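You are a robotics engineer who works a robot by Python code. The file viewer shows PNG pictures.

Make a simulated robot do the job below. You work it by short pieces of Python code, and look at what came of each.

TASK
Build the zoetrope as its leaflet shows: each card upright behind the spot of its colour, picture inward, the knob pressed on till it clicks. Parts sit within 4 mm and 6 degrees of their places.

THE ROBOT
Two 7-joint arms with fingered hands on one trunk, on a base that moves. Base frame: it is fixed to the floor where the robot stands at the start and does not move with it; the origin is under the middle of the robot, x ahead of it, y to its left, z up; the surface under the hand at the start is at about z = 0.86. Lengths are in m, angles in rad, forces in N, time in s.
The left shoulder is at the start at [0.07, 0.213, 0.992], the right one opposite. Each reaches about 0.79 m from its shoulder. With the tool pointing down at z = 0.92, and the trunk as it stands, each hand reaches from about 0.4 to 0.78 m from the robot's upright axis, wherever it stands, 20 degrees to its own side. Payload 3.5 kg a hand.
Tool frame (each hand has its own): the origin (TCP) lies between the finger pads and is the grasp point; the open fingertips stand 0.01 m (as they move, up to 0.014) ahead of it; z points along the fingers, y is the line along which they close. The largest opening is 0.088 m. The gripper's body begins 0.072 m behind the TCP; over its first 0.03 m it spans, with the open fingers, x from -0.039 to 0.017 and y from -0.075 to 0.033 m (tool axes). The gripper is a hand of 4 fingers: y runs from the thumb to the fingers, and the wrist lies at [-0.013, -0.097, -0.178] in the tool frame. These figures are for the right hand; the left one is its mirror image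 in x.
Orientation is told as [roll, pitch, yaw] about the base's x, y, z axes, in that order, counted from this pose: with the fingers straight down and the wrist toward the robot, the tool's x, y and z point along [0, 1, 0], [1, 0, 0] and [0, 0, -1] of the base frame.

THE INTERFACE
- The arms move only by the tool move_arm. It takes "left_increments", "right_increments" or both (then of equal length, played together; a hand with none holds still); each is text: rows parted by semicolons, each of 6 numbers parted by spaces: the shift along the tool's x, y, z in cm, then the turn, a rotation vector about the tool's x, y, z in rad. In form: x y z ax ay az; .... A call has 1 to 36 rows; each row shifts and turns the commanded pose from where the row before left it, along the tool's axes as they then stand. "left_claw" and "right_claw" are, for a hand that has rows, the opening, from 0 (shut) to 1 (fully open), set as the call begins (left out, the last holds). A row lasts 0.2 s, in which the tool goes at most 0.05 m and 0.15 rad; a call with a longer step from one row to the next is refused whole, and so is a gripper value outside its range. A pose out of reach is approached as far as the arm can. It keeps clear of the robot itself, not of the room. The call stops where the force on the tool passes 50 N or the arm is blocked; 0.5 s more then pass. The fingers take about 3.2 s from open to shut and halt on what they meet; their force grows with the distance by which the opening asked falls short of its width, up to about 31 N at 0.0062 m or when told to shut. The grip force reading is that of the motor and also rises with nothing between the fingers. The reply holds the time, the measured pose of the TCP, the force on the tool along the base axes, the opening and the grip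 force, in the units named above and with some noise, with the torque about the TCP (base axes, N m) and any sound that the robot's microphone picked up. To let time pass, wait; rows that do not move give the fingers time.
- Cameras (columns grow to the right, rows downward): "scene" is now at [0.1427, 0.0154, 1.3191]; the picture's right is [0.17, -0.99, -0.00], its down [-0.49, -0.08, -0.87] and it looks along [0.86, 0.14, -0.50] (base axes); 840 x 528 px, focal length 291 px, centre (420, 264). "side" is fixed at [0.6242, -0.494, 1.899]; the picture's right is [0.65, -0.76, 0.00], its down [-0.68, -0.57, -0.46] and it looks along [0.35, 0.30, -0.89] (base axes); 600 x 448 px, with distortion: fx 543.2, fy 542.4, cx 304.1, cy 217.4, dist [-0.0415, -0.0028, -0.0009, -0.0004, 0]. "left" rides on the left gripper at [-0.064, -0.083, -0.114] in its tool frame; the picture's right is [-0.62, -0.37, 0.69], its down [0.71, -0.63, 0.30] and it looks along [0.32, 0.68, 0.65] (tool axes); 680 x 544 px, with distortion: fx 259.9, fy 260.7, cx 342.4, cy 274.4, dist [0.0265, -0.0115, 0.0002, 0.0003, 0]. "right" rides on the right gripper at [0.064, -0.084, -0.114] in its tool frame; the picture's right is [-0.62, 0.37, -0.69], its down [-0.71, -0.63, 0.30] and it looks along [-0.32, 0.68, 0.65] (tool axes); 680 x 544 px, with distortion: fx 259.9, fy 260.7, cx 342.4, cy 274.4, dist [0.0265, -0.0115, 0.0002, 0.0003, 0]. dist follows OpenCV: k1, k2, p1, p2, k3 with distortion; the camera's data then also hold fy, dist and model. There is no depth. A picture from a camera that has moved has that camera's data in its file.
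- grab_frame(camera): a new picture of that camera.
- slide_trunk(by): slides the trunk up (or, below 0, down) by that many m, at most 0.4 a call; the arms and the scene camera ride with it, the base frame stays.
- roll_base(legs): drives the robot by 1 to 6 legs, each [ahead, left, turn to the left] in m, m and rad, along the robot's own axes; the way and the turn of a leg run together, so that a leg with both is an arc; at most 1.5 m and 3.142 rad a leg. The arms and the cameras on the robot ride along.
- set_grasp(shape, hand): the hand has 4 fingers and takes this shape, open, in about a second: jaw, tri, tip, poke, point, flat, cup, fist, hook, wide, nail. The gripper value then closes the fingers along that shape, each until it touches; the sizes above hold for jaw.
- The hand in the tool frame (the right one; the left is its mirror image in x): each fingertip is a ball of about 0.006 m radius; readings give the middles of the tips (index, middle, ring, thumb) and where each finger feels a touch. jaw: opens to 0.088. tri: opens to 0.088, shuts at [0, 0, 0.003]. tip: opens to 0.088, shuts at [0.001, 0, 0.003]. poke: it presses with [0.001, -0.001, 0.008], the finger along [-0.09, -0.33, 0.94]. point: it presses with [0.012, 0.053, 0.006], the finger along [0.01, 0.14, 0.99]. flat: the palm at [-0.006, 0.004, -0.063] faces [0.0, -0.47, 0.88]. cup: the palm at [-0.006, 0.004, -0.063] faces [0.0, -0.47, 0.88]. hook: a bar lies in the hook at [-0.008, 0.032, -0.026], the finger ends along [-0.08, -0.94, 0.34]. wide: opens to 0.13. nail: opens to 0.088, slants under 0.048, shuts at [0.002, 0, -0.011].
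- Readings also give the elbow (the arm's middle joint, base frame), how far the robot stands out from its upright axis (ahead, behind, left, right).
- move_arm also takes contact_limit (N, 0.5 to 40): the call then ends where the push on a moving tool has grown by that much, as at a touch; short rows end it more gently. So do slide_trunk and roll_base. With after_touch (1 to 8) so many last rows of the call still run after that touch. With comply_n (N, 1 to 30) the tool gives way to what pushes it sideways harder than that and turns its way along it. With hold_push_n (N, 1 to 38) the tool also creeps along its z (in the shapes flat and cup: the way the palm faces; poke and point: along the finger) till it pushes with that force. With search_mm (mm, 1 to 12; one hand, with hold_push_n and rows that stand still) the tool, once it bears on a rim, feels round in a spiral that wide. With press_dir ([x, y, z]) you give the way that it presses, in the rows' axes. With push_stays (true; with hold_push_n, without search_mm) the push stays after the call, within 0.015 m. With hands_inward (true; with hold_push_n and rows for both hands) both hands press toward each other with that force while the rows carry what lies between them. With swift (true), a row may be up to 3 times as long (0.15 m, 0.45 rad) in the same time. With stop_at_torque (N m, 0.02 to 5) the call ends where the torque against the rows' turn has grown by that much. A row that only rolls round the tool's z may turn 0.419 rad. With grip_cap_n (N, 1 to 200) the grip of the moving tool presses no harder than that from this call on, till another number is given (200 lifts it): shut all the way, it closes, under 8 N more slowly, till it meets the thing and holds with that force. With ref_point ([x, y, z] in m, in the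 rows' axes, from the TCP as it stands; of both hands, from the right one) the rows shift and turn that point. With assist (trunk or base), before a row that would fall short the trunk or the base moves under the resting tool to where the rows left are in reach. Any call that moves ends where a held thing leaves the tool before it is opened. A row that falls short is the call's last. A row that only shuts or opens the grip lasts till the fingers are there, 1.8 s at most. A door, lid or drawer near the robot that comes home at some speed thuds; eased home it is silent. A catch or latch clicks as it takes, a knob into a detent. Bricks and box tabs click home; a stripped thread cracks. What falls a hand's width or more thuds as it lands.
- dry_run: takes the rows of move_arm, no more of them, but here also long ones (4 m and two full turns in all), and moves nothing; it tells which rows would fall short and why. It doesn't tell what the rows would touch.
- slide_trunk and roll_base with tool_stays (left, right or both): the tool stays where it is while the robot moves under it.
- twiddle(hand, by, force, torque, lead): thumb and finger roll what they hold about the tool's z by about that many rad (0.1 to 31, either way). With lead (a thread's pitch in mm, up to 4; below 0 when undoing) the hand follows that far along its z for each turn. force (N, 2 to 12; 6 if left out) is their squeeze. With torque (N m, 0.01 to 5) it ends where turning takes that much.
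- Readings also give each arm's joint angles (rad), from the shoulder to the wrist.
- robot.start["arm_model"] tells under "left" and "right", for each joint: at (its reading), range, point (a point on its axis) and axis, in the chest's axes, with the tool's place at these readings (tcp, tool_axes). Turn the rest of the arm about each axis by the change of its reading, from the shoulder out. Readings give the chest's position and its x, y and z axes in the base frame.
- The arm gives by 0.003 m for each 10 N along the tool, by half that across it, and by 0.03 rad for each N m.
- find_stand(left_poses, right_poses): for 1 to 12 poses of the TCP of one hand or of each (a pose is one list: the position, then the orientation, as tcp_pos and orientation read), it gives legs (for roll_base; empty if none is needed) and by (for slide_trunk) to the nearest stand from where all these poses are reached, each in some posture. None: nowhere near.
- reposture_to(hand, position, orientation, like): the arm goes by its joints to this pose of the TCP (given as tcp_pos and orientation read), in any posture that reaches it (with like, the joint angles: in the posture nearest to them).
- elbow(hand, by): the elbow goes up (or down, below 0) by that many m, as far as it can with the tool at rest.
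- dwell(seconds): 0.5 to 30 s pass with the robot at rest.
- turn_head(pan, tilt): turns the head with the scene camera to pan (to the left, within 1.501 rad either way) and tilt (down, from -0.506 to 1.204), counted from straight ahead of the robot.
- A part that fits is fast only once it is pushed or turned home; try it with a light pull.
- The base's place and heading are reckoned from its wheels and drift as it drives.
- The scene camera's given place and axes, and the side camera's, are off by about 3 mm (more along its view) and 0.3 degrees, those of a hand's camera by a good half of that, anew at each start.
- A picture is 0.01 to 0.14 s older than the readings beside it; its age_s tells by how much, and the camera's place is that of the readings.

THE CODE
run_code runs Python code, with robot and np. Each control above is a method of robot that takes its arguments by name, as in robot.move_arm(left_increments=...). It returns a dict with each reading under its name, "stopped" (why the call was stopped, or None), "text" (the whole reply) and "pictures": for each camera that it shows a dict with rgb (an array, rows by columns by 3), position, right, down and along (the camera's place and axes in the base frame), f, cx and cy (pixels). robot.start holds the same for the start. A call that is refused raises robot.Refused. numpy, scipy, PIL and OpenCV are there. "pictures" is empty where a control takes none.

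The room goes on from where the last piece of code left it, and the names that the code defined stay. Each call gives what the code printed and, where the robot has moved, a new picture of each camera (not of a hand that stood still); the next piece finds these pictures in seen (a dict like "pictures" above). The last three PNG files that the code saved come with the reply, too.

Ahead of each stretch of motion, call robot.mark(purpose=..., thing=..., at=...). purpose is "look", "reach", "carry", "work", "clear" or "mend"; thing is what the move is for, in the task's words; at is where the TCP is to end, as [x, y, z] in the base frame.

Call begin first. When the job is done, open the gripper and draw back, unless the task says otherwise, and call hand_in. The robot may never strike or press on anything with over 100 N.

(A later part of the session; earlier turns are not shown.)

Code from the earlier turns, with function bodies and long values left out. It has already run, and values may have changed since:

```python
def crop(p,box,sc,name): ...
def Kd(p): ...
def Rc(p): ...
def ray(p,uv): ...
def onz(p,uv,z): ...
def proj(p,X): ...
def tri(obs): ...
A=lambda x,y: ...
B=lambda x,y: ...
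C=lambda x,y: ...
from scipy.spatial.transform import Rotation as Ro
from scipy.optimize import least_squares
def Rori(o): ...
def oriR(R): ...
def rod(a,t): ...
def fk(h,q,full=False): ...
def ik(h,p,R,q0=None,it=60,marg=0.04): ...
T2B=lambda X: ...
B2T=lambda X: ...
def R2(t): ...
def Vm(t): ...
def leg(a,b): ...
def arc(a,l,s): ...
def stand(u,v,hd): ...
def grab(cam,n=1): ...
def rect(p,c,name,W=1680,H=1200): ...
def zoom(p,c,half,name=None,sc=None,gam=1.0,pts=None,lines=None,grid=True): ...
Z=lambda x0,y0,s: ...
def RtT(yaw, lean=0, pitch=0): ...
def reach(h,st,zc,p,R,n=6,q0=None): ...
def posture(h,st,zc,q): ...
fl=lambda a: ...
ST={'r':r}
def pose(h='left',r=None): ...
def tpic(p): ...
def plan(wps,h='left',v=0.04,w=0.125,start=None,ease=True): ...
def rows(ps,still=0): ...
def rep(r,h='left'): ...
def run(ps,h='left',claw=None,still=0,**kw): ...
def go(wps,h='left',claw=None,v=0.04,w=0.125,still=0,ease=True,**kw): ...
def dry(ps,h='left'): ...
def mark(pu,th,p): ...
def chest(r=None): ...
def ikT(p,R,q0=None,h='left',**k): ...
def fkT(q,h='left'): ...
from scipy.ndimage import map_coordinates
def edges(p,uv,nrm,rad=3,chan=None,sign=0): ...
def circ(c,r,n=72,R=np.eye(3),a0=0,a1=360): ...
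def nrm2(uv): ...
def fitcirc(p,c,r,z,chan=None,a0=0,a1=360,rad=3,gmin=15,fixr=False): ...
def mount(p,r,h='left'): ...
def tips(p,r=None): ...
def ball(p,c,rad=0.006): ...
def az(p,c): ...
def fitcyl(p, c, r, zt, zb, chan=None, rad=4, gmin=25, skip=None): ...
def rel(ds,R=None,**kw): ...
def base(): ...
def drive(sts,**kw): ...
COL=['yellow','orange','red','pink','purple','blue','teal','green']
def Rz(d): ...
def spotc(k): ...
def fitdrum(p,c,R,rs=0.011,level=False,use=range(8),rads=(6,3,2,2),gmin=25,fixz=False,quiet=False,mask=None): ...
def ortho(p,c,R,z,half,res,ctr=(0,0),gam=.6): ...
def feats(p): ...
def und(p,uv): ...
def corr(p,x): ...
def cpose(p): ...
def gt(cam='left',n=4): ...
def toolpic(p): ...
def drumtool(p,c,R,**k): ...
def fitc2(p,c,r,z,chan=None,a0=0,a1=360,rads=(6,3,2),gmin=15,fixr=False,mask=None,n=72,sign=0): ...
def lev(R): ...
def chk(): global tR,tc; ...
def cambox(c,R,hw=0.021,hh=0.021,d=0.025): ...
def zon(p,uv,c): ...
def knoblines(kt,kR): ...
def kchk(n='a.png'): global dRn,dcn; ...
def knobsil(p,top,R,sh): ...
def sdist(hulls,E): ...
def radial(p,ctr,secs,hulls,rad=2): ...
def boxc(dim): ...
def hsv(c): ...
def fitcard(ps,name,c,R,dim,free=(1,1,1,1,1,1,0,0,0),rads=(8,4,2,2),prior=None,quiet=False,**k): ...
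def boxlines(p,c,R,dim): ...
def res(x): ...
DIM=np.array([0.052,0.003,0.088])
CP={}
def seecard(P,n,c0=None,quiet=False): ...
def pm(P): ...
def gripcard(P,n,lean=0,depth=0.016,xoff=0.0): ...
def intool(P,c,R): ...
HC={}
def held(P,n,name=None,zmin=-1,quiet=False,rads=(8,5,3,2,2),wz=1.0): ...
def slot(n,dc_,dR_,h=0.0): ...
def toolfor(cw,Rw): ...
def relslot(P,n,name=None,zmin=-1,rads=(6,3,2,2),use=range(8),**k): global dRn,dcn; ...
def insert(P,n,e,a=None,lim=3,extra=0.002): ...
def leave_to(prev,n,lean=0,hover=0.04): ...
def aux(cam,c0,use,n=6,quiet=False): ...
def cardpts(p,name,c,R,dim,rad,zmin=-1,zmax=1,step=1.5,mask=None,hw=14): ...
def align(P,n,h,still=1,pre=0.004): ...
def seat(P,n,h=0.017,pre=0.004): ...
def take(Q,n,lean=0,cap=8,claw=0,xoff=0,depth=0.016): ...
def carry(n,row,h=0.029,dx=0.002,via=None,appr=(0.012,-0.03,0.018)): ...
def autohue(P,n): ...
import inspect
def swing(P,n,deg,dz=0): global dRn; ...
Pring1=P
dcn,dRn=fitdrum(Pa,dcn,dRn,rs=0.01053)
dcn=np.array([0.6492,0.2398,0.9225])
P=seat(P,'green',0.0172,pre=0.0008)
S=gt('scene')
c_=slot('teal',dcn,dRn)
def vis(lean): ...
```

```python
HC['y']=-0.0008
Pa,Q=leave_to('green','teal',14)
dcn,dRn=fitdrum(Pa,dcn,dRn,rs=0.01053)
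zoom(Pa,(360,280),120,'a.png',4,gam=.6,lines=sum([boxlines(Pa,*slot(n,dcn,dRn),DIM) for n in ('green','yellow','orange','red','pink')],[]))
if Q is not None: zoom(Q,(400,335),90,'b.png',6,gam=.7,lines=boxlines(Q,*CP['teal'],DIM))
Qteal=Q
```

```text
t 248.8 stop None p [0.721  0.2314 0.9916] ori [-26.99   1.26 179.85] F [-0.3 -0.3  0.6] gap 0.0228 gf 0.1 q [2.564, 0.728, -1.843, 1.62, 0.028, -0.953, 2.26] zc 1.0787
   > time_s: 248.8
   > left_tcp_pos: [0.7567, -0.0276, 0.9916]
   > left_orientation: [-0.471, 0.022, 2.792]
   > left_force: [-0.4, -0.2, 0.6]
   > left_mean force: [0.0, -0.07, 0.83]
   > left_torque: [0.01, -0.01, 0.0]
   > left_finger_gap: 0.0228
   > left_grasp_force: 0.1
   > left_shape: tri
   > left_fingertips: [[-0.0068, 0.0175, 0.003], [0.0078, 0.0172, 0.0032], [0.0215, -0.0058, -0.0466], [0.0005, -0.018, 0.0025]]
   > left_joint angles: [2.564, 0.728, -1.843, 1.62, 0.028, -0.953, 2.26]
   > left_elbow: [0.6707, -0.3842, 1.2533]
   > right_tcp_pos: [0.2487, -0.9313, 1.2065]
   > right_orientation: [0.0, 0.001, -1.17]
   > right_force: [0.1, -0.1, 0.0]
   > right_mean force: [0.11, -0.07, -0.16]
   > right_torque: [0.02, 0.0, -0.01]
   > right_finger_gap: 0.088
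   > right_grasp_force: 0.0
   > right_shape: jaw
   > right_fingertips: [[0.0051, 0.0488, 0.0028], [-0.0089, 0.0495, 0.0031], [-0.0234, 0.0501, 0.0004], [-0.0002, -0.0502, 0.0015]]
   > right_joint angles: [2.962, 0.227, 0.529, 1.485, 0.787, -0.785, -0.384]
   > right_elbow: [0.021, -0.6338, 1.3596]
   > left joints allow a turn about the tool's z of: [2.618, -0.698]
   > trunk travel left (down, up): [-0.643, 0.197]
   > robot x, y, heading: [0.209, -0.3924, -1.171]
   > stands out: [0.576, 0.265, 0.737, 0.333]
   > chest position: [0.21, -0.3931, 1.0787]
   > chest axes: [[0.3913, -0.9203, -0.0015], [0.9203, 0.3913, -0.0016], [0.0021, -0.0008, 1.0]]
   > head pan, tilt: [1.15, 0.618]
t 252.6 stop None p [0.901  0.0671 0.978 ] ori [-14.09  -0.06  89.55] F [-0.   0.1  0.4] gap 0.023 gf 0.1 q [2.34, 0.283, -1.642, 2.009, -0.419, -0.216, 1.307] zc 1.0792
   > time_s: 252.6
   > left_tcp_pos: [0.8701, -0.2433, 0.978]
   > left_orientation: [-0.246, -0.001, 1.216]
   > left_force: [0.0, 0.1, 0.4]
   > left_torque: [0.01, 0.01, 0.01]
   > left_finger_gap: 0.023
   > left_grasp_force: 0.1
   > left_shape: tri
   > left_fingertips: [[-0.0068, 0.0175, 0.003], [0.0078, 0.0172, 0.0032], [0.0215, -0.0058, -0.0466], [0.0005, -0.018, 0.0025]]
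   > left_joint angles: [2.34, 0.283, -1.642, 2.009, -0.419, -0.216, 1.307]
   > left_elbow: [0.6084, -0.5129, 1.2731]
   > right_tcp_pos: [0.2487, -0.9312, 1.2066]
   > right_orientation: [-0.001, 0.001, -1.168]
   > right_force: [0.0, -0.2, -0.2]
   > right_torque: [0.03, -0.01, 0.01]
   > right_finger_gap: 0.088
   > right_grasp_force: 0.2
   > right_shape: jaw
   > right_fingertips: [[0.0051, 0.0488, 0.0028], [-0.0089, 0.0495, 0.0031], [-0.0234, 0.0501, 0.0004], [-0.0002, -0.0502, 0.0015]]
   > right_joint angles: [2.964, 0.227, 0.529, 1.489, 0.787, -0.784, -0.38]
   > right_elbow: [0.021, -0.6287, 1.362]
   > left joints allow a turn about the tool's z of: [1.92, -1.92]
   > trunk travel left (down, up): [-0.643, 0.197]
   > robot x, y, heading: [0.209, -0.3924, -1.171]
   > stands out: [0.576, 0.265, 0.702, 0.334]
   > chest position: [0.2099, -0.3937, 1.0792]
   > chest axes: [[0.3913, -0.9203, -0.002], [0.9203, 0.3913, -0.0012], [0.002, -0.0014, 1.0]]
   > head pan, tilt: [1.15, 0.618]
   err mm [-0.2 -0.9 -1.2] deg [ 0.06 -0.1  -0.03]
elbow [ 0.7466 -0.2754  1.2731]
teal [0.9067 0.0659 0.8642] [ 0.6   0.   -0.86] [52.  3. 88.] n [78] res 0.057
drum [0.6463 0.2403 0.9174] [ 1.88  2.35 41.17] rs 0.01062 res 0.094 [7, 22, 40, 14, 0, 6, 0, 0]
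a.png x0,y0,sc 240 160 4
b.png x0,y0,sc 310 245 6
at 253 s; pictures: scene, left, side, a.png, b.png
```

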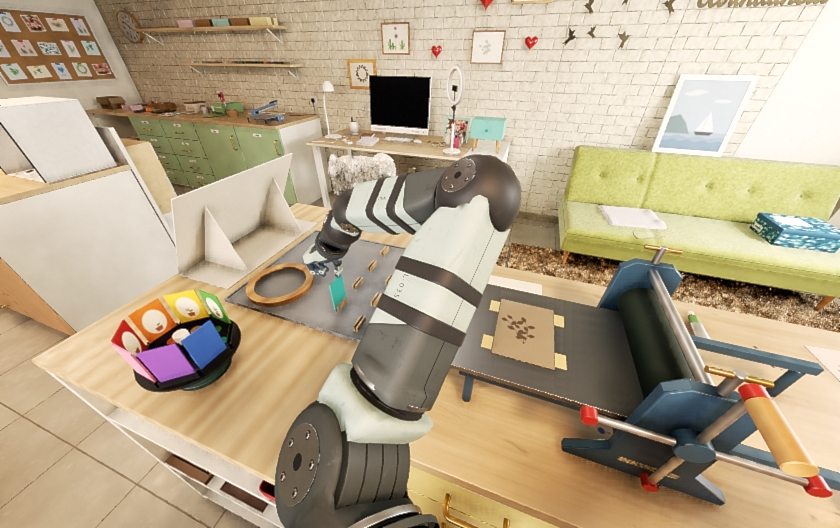

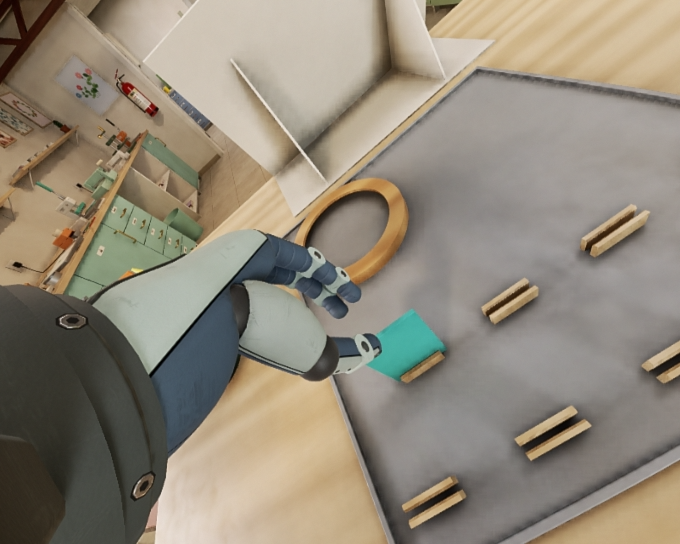

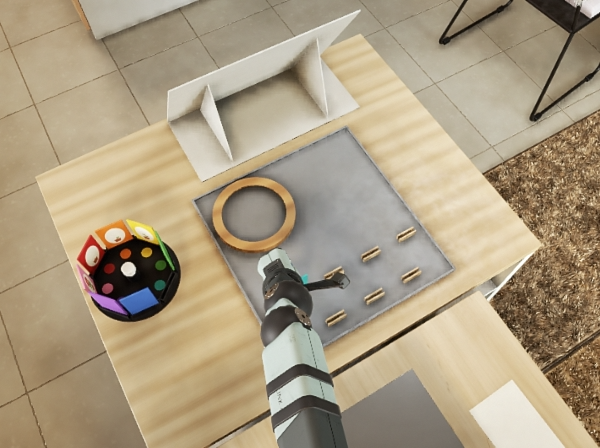

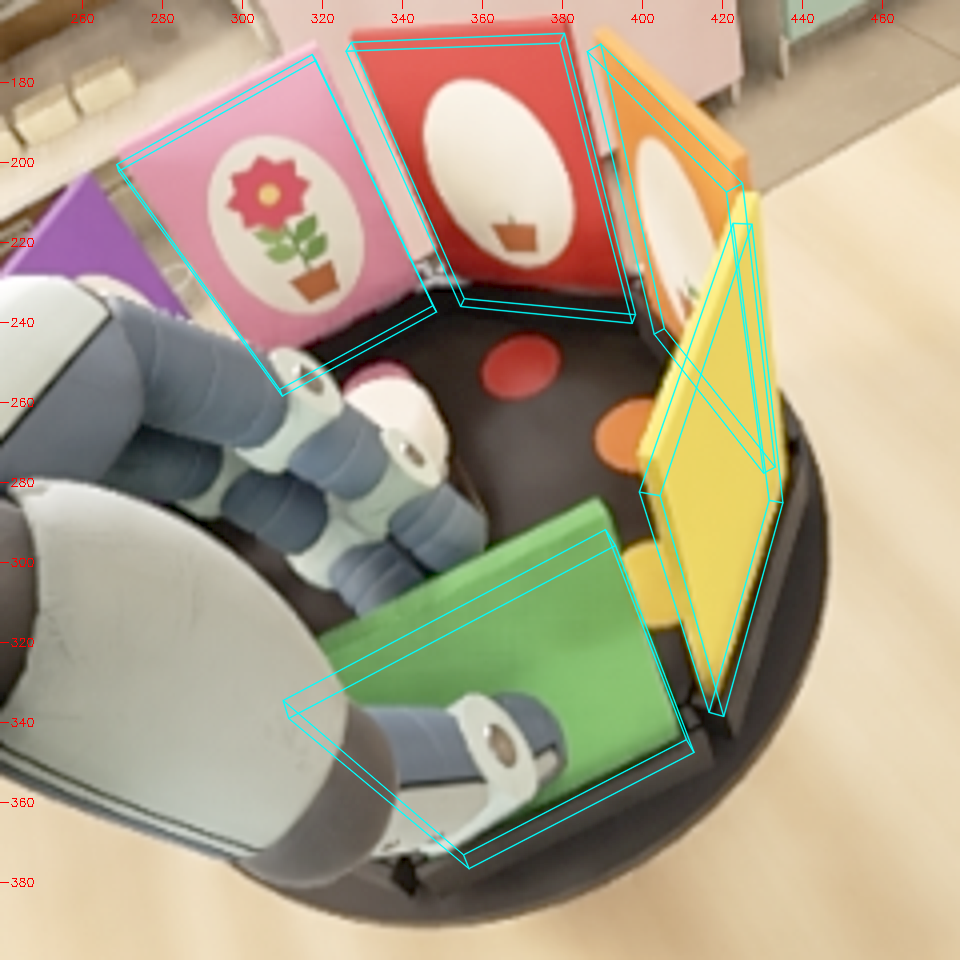

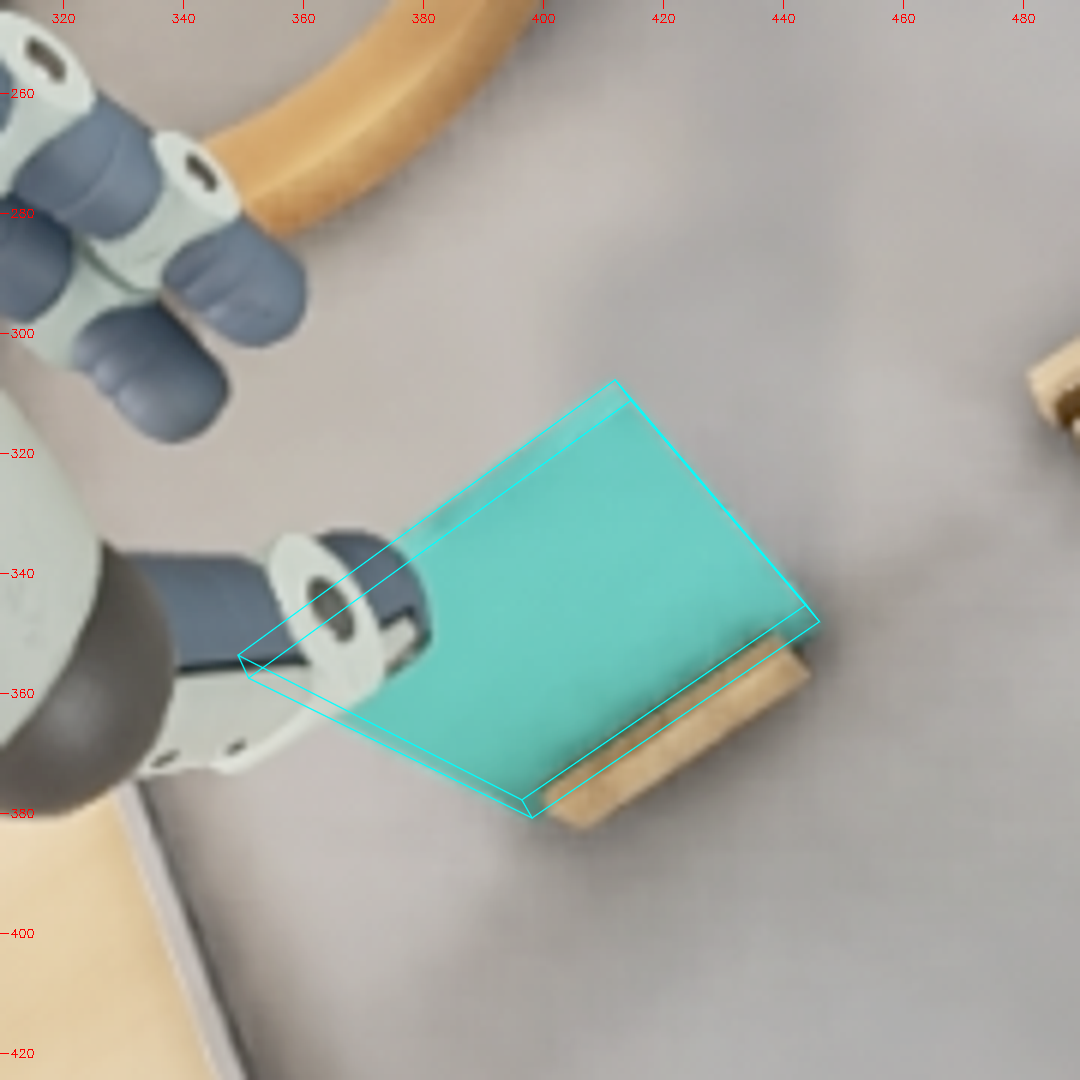

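```python
S=robot.start
Pgreen=Pa
def samp(p,X):
    im=p['rgb'].astype(float);return np.stack([map_coordinates(im[...,j],[X[:,1],X[:,0]],order=1,mode='nearest') for j in range(3)],1)
def rimpts(p,c,R,rr,zz,rad):
    l=circ([0,0,zz],rr,181);uv=proj(p,l@R.T+c);n=nrm2(uv)
    if ((uv-uv.mean(0))*n).sum()<0:n=-n
    e,g=edges(p,uv,n,rad,chan=(.4,.4,.4),sign=1);ci,co=samp(p,e-2.5*n),samp(p,e+2.5*n)
    ok=(g>60)&(ci.max(1)<70)&(np.ptp(ci,axis=1)<22)&(co.min(1)>60)&(co[:,0]>co[:,1])&(co[:,1]>co[:,2])
    return l[ok],e[ok],n[ok]
c1,R1=fitdrum(Pring1,[0.6515,0.2407,0.9233],Rz(40.3),rs=0.01053)
c2,R2=fitdrum(P,[0.6496,0.2392,0.9221],Rz(40.8),rs=0.01053)
for p_,c_,R_ in((Pring1,c1,R1),(P,c2,R2)):
    l,e,n=rimpts(p_,c_,R_,0.095,0,9);print(len(l))
    for zz in(0,-0.003,-0.006):
        o=R_.T@(p_['position']-c_);d=np.array([ray(p_,q) for q in e]);d=d[:,-1] if d.ndim==3 else d;d=d@R_;X=o+d*((zz-o[2])/d[:,2])[:,None]
        print(zz,(np.linalg.norm(X[:,:2],axis=1)[::6]*1e3).round(1))
```

```text
drum [0.6515 0.2407 0.9233] [ 0.78 -0.71 40.34] rs 0.01059 res 0.069 [40, 27, 5, 6, 0, 0, 39, 40]
drum [0.6496 0.2392 0.922 ] [ 0.16  0.87 40.79] rs 0.01061 res 0.066 [6, 23, 40, 19, 0, 0, 0, 0]
98
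0 [98.3 88.3 88.3 88.5 89.3 90.4 90.8 91.1 91.2 90.8 90.3 89.5 88.9 88.4 88.  87.8 89.7]
-0.003 [102.8  89.3  88.7  88.4  88.7  89.5  89.6  89.7  89.8  89.5  89.2  88.7  88.6  88.6  88.7  89.   91.6]
-0.006 [107.3  90.3  89.1  88.3  88.1  88.6  88.4  88.3  88.4  88.2  88.2  88.1  88.3  88.8  89.4  90.4  93.6]
81
0 [88.7 88.3 88.1 87.4 96.4 88.3 88.7 89.2 89.5 89.8 89.9 89.8 89.3 88.8]
-0.003 [88.3 88.3 88.4 90.6 97.4 88.5 88.5 88.7 88.8 89.  89.  89.  88.6 88.4]
-0.006 [88.  88.3 88.8 93.9 98.4 88.6 88.3 88.2 88.1 88.1 88.1 88.1 87.9 88. ]
at 253 s; pictures: none, as the robot has not moved
```

```python
def rimpts(p,c,R,rad,rr=0.0882):
    o=R.T@(p['position']-c);L=[];E=[];N=[]
    for zz,sg in((0,-1),(-0.006,1)):
        l=circ([0,0,zz],rr,181);uv=proj(p,l@R.T+c);n=nrm2(uv)
        if ((uv-uv.mean(0))*n).sum()<0:n=-n
        e,g=edges(p,uv,n,rad,chan=(.4,.4,.4),sign=1);ci,co=samp(p,e-2.5*n),samp(p,e+2.5*n)
        ok=(g>60)&(ci.max(1)<70)&(np.ptp(ci,axis=1)<22)&(co.min(1)>60)&(co[:,0]>co[:,1])&(co[:,1]>co[:,2])&(sg*((o-l)[:,:2]*l[:,:2]/rr).sum(1)>0.004)&(((o-l)[:,:2]*l[:,:2]/rr).sum(1)>-0.075)
        L+=[l[ok]];E+=[e[ok]];N+=[n[ok]]
    return map(np.vstack,(L,E,N))
def fitdrum(p,c,R,rs=0.01058,level=False,use=range(8),rads=(6,3,2,2),gmin=25,fixz=False,quiet=False,mask=None):
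    c=np.array(c,float);rs=0.01058
    for rad in rads:
        L=[];E=[];N=[]
        for k in use:
            l=circ(spotc(k),rs,41);uv=proj(p,l@R.T+c);n=nrm2(uv)
            if ((uv-uv.mean(0))*n).sum()<0:n=-n
            e,g=edges(p,uv,n,rad,chan=(.4,.4,.4),sign=-1);ci,co=samp(p,e-2.5*n),samp(p,e+2.5*n)
            ok=(g>gmin)&(np.ptp(ci,axis=1)>28)&(np.ptp(co,axis=1)<25)&(co.max(1)<110);ok[-1]=False
            X=l@R.T+c
            for nm in COL:
                c_,R_=slot(nm,c,R);A_=(X-c_)@R_;B_=R_.T@(p['position']-c_);s_=A_[:,1]/(A_[:,1]-B_[1]);H_=A_+(B_-A_)*s_[:,None]
                ok&=~((s_>0)&(s_<1)&(abs(H_[:,0])<0.028)&(H_[:,2]<0.09)&(H_[:,2]>-0.02))
            if mask is not None: ok&=mask(e)
            L+=[l[ok]];E+=[e[ok]];N+=[n[ok]]
        l,e,n=rimpts(p,c,R,rad);L+=[l];E+=[e];N+=[n]
        cnt=[len(x) for x in L];L,E,N=map(np.vstack,(L,E,N))
        def un(x):
            w=x[3:6]*([0,0,1] if level else 1);return c+x[:3]*([1,1,0] if fixz else 1),Ro.from_rotvec(w).as_matrix()@R
        def res(x):
            cc,RR=un(x);return np.r_[((proj(p,L@RR.T+cc)-E)*N).sum(1),RR[:2,2]*10]
        s=least_squares(res,np.zeros(6),loss='cauchy',f_scale=0.3 if rad<=2 else 1.,x_scale=[1e-3]*3+[1e-2]*3);c,R=un(s.x)
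    if not quiet: print('drum',c,np.degrees(Ro.from_matrix(R).as_euler('zyx')[::-1]).round(2),'res',np.median(abs(s.fun)).round(3),cnt)
    return c,R
fitdrum(Pring1,c1,R1);fitdrum(P,c2,R2)
dcn,dRn=fitdrum(Pa,c2,R2)
zoom(Pa,(360,280),120,'a.png',4,gam=.6,lines=sum([boxlines(Pa,*slot(n,dcn,dRn),DIM) for n in ('green','yellow','orange','red','pink')],[]))
sd_=gt('side');fitdrum(sd_,[0.6597,0.2407,0.9225],Rz(41),level=True,fixz=True)
```

```text
drum [0.6513 0.2409 0.9228] [ 1.09 -0.57 40.12] res 0.09 [0, 27, 6, 4, 0, 0, 0, 0, 82]
drum [0.6493 0.2391 0.9217] [ 0.41  0.98 40.62] res 0.088 [5, 24, 40, 19, 0, 0, 0, 0, 69]
drum [0.6492 0.2391 0.9227] [ 0.9   0.59 40.57] res 0.091 [6, 21, 40, 16, 0, 2, 0, 0, 62]
a.png x0,y0,sc 240 160 4
drum [0.6594 0.2411 0.9225] [-0.  0. 42.] res 0.093 [40, 40, 40, 35, 11, 0, 0, 19, 88]
at 253 s; pictures: a.png
```

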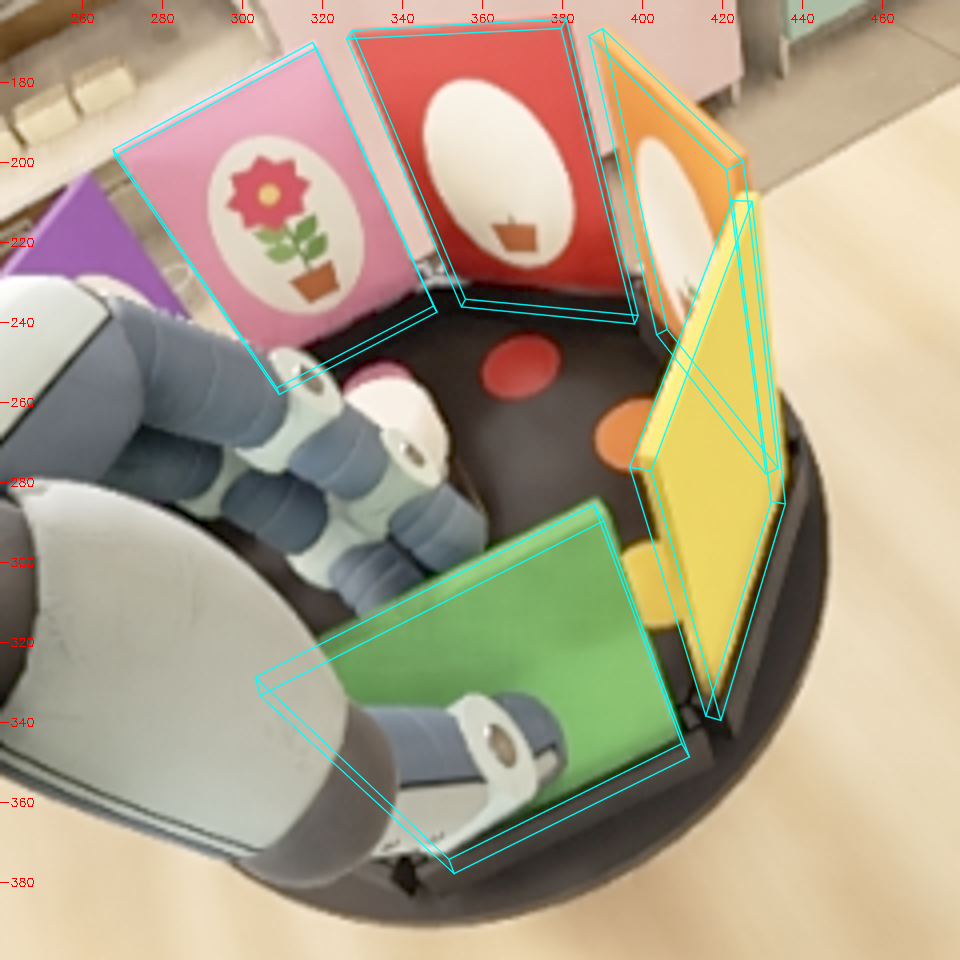

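```python
src=inspect.getsource(carry).replace('dx=0.002,','dx=0.002,dy=0,').replace('[dx,0,0]','[dx,dy,0]');exec(src)
r=take(Q,'teal',14)
dcn=np.array([0.6493,0.2396,0.9225]);dRn=Rz(40.6)
P=carry('teal',1,dx=-0.001,dy=-0.006,appr=(0,-0.03,0.018))
autohue(P,'teal');e,a=relslot(P,'teal','a.png')
```

```text
to grip [ 0.0043 -0.0029 -0.04  ]
t 253.7 stop None p [0.9069 0.0656 0.939 ] ori [-13.98   0.06  89.21] F [-0.2 -0.2  0.4] gap 0.023 gf 0.0 q [2.271, 0.339, -1.559, 2.018, -0.403, -0.12, 1.358] zc 1.0784
   > left joints allow a turn about the tool's z of: [1.92, -1.92]
   err mm [ 0.9 -0.  -0.1] deg [-0.06  0.02  0.07]
teal [0.9053 0.0642 0.8644] [ 0.47  0.   -0.68] [52.  3. 88.] n [89] res 0.101
left [-0.0012 -0.001  -0.0008]
t 256.5 stop None p [0.9067 0.064  0.9402] ori [-13.98  -0.06  89.09] F [-0.4 -0.  -0.4] gap 0.0 gf 8.2 q [2.271, 0.332, -1.557, 2.023, -0.401, -0.12, 1.358] zc 1.0784
   > left_mean force: [0.13, 0.13, -0.29]
   > left_touch: [[-0.0073, -0.0001, 0.0031], [0.0075, -0.0012, 0.0033], -, [-0.0001, -0.0038, 0.0022]]
   > right_mean force: [-0.06, 0.05, 0.04]
   > left joints allow a turn about the tool's z of: [2.094, -1.92]
   err mm [-0.2 -0.7  1.2] deg [ 0.11 -0.   -0.11]
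[[-0.0069, 0.0034, 0.0033], [0.0084, 0.0029, 0.0039], [0.0204, -0.0047, -0.0542], [0.0006, -0.0085, 0.0022]]
held teal bottom [17.72  0.26 73.42] grip pt [-0.04 -0.54  2.86] rot [-0.48 -0.86 -1.15] n 101
t 259.5 stop None p [0.6997 0.1796 1.0252] ori [-14.09  -2.64 130.98] F [-0.6 -0.   0.4] gap 0.0 gf 8.3 q [2.475, 0.443, -2.061, 2.075, -0.293, -0.436, 1.419] zc 1.0786
   > left_touch: [[-0.0068, 0.0004, 0.0033], [0.0069, -0.0007, 0.003], -, [-0.0002, -0.0027, 0.0023]]
   > left joints allow a turn about the tool's z of: [1.396, -1.222]
   err mm [-0.3 -0.1 -2. ] deg [ 0.19  0.05 -0.22]
elbow [ 0.7401 -0.2128  1.2886]
hue teal 171.89188 [0.6075 0.7216]
drum [0.6489 0.2405 0.9204] [ 0.63  0.26 40.6 ] res 0.071 [7, 40, 25, 0, 0, 0, 0, 12, 67]
held teal bottom [18.11 -5.28 72.89] grip pt [-0.31 -0.51  2.66] rot [ 3.22 -0.18 -4.28] n 174
card in slot frame mm [-1.13 -5.31 29.58] deg [-1.81 -0.08  3.92]
a.png x0,y0,sc 325 260 7
at 260 s; pictures: scene, left, side, a.png
```

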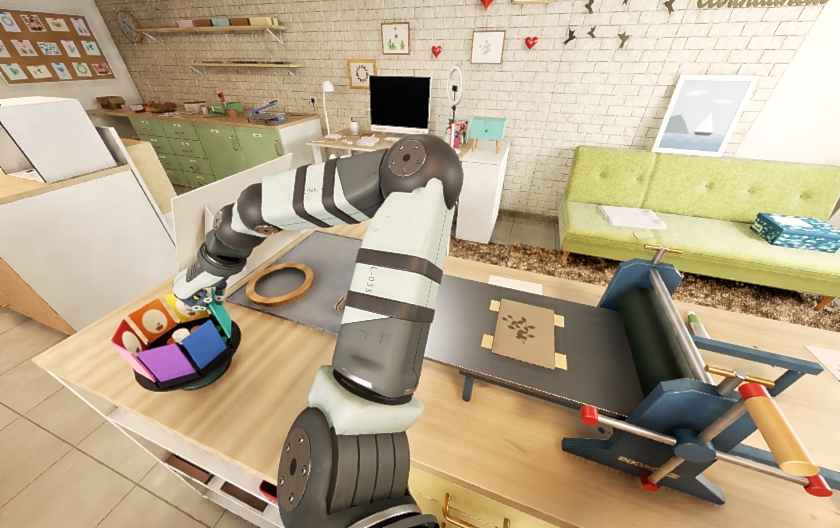

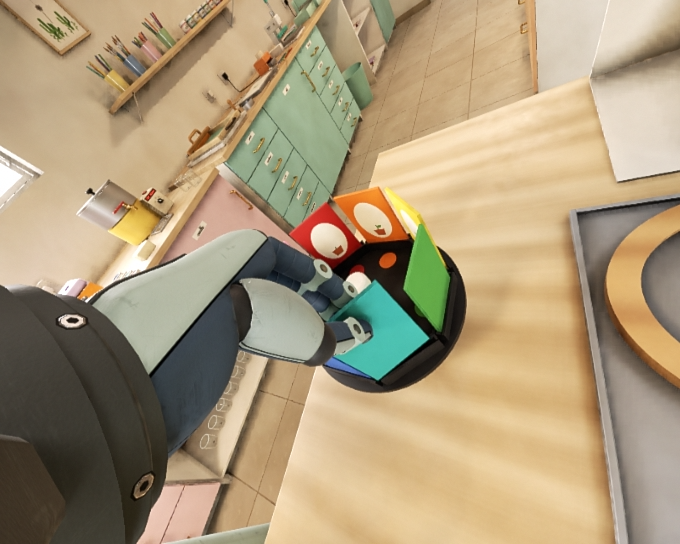

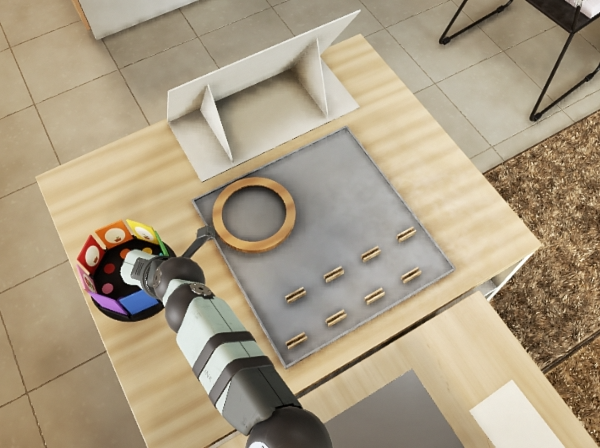

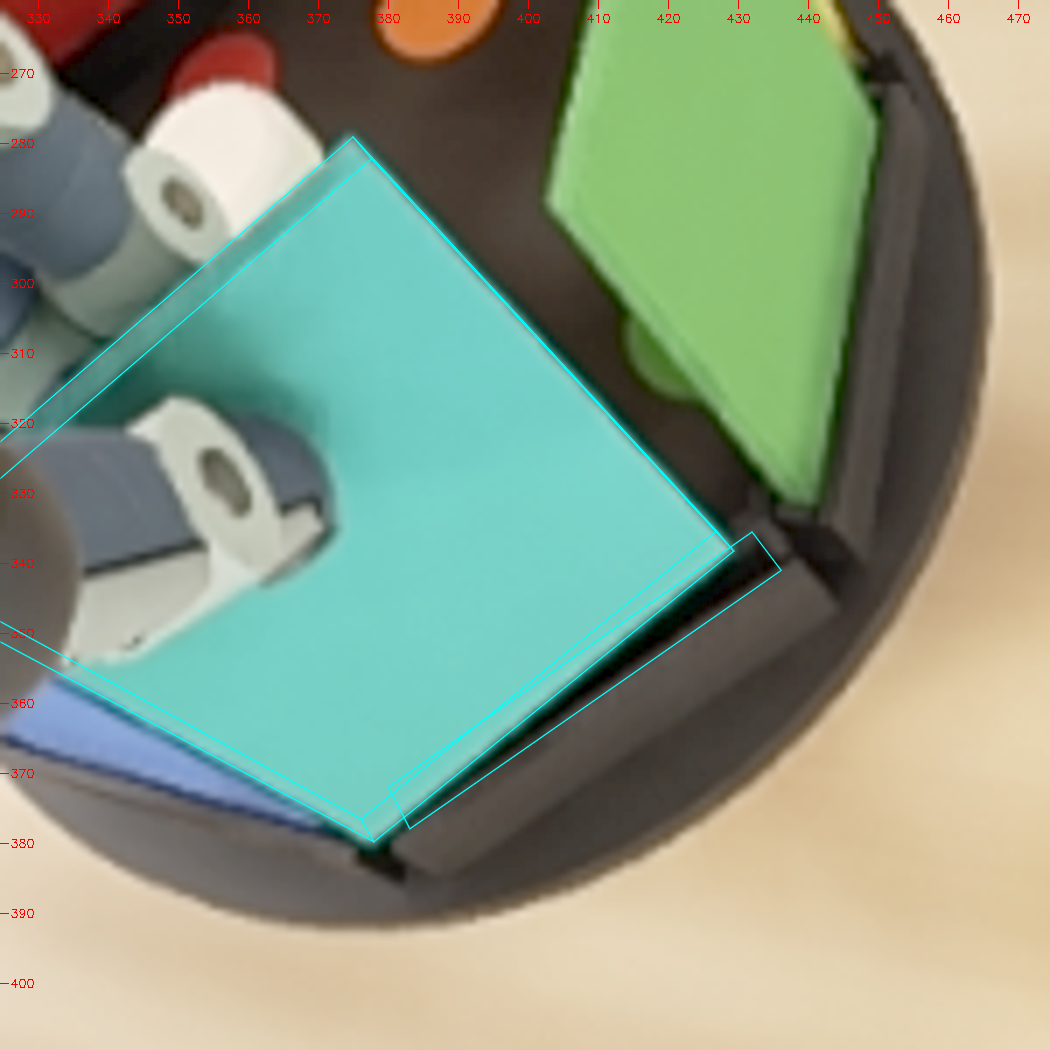

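```python
Pring2=P
HC['y']=-0.0005
P=seat(P,'teal',0.018)
```

```text
t 260.7 stop None p [0.6982 0.183  1.0152] ori [-13.98  -4.35 127.54] F [ 1.1 -0.4 -0.8] gap 0.0 gf 8.1 q [2.461, 0.459, -2.042, 2.112, -0.288, -0.34, 1.374] zc 1.0786
   > left_touch: [[-0.008, 0.0, 0.0034], [0.0068, -0.0011, 0.0038], -, [-0.0002, -0.0034, 0.0018]]
   > left joints allow a turn about the tool's z of: [1.222, -1.222]
   err mm [ 0.2 -0.6  2.4] deg [ 0.04 -0.07  0.43]
drum [0.6491 0.2396 0.9209] [ 0.58  0.25 40.55] res 0.073 [0, 40, 21, 0, 0, 0, 0, 14, 65]
held teal bottom [19.03 -7.12 71.61] grip pt [-0.89 -1.13  1.88] rot [ 4.25  1.07 -4.03] n 176
card in slot frame mm [-1.06 -2.13 19.79] deg [-0.88  1.19 -0.04]
a.png x0,y0,sc 325 260 7
not inserted
at 261 s; pictures: scene, left, side, a.png
```

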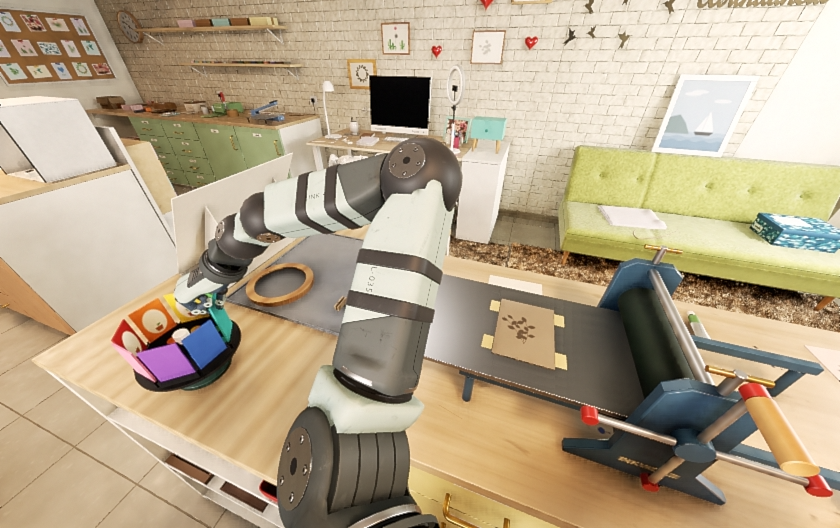

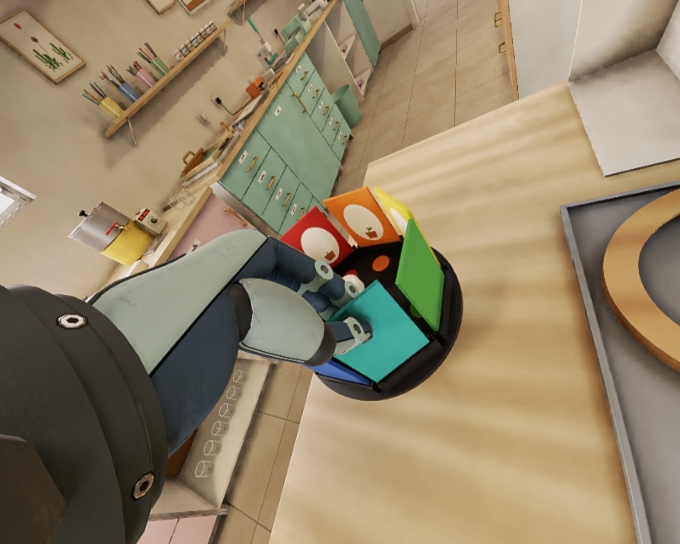

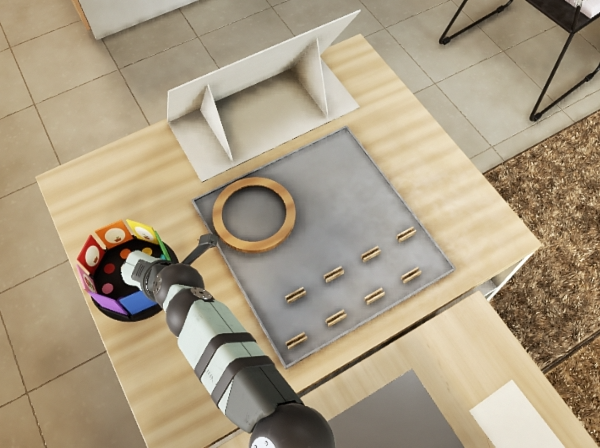

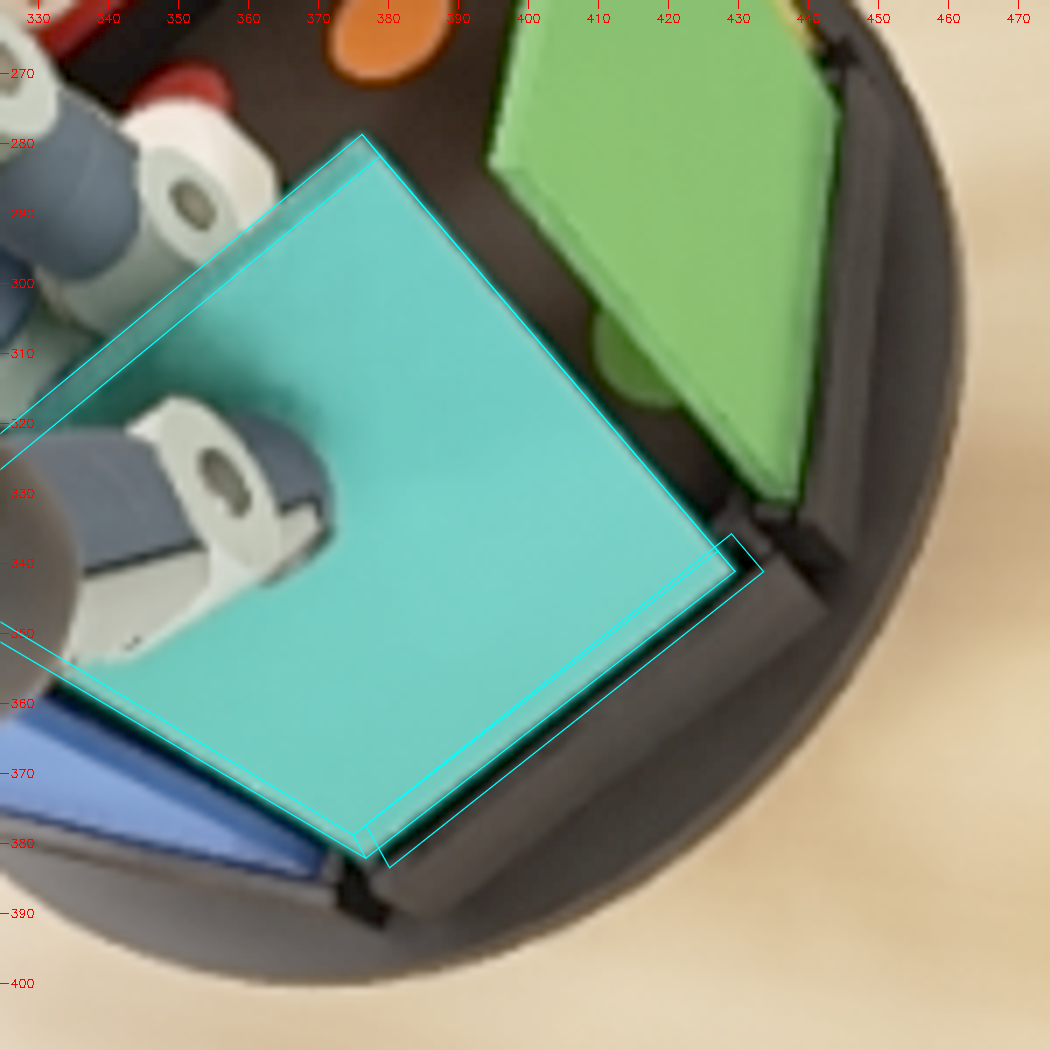

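```python
P=seat(P,'teal',0.0168,pre=0.002)
```

```text
t 261.7 stop None p [0.6975 0.1825 1.0124] ori [-14.84  -5.16 127.54] F [-0.  -0.2 -0.2] gap 0.0 gf 7.8 q [2.447, 0.461, -2.028, 2.129, -0.276, -0.309, 1.388] zc 1.0786
   > left_touch: [[-0.0083, -0.0004, 0.0027], [0.0077, -0.0008, 0.0036], -, [0.0001, -0.0035, 0.0017]]
   > left joints allow a turn about the tool's z of: [1.222, -1.396]
   err mm [ 0.2 -0.6  1. ] deg [-0.27  0.15 -0.03]
drum [0.6499 0.2409 0.922 ] [ 0.4   0.34 40.56] res 0.074 [0, 40, 14, 0, 0, 4, 0, 12, 64]
held teal bottom [19.01 -7.14 71.55] grip pt [-0.9  -1.19  1.82] rot [ 4.22  1.07 -4.  ] n 177
card in slot frame mm [-0.38 -0.54 16.55] deg [ 0.06  0.2  -0.07]
a.png x0,y0,sc 325 260 7
t 264.3 stop stopped in row 9 (left hand): the force on the tool changed by as much as was asked; the commanded pose now lies on the row's line, as far along as the tool got p [0.6973 0.1846 0.9959] ori [-14.78  -5.21 127.48] F [-0.5  0.2  0.8] gap 0.0 gf 8.6 q [2.442, 0.49, -1.991, 2.142, -0.262, -0.265, 1.408] zc 1.0786
   > left_touch: [[-0.0076, 0.0003, 0.0035], [0.0066, -0.0009, 0.0024], -, [0.0, -0.0028, 0.0018]]
   > left joints allow a turn about the tool's z of: [1.222, -1.396]
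   > stopped in row 9 (left hand): the force on the tool changed by as much as was asked; the commanded pose now lies on the row's line, as far along as the tool got
   err mm [-0.7  1.6  1.2] deg [ 0.01  0.08 -0.05]
drum [0.6487 0.2408 0.922 ] [ 1.43  0.92 40.82] res 0.088 [0, 40, 10, 0, 0, 1, 0, 9, 62]
held teal bottom [18.07 -3.57 68.36] grip pt [-1.93 -2.72 -1.6 ] rot [ 0.23  0.98 -3.36] n 169
card in slot frame mm [0.47 3.14 5.54] deg [ 2.81  0.22 -0.01]
b.png x0,y0,sc 325 260 7
at 264 s; pictures: scene, left, side, a.png, b.png
```

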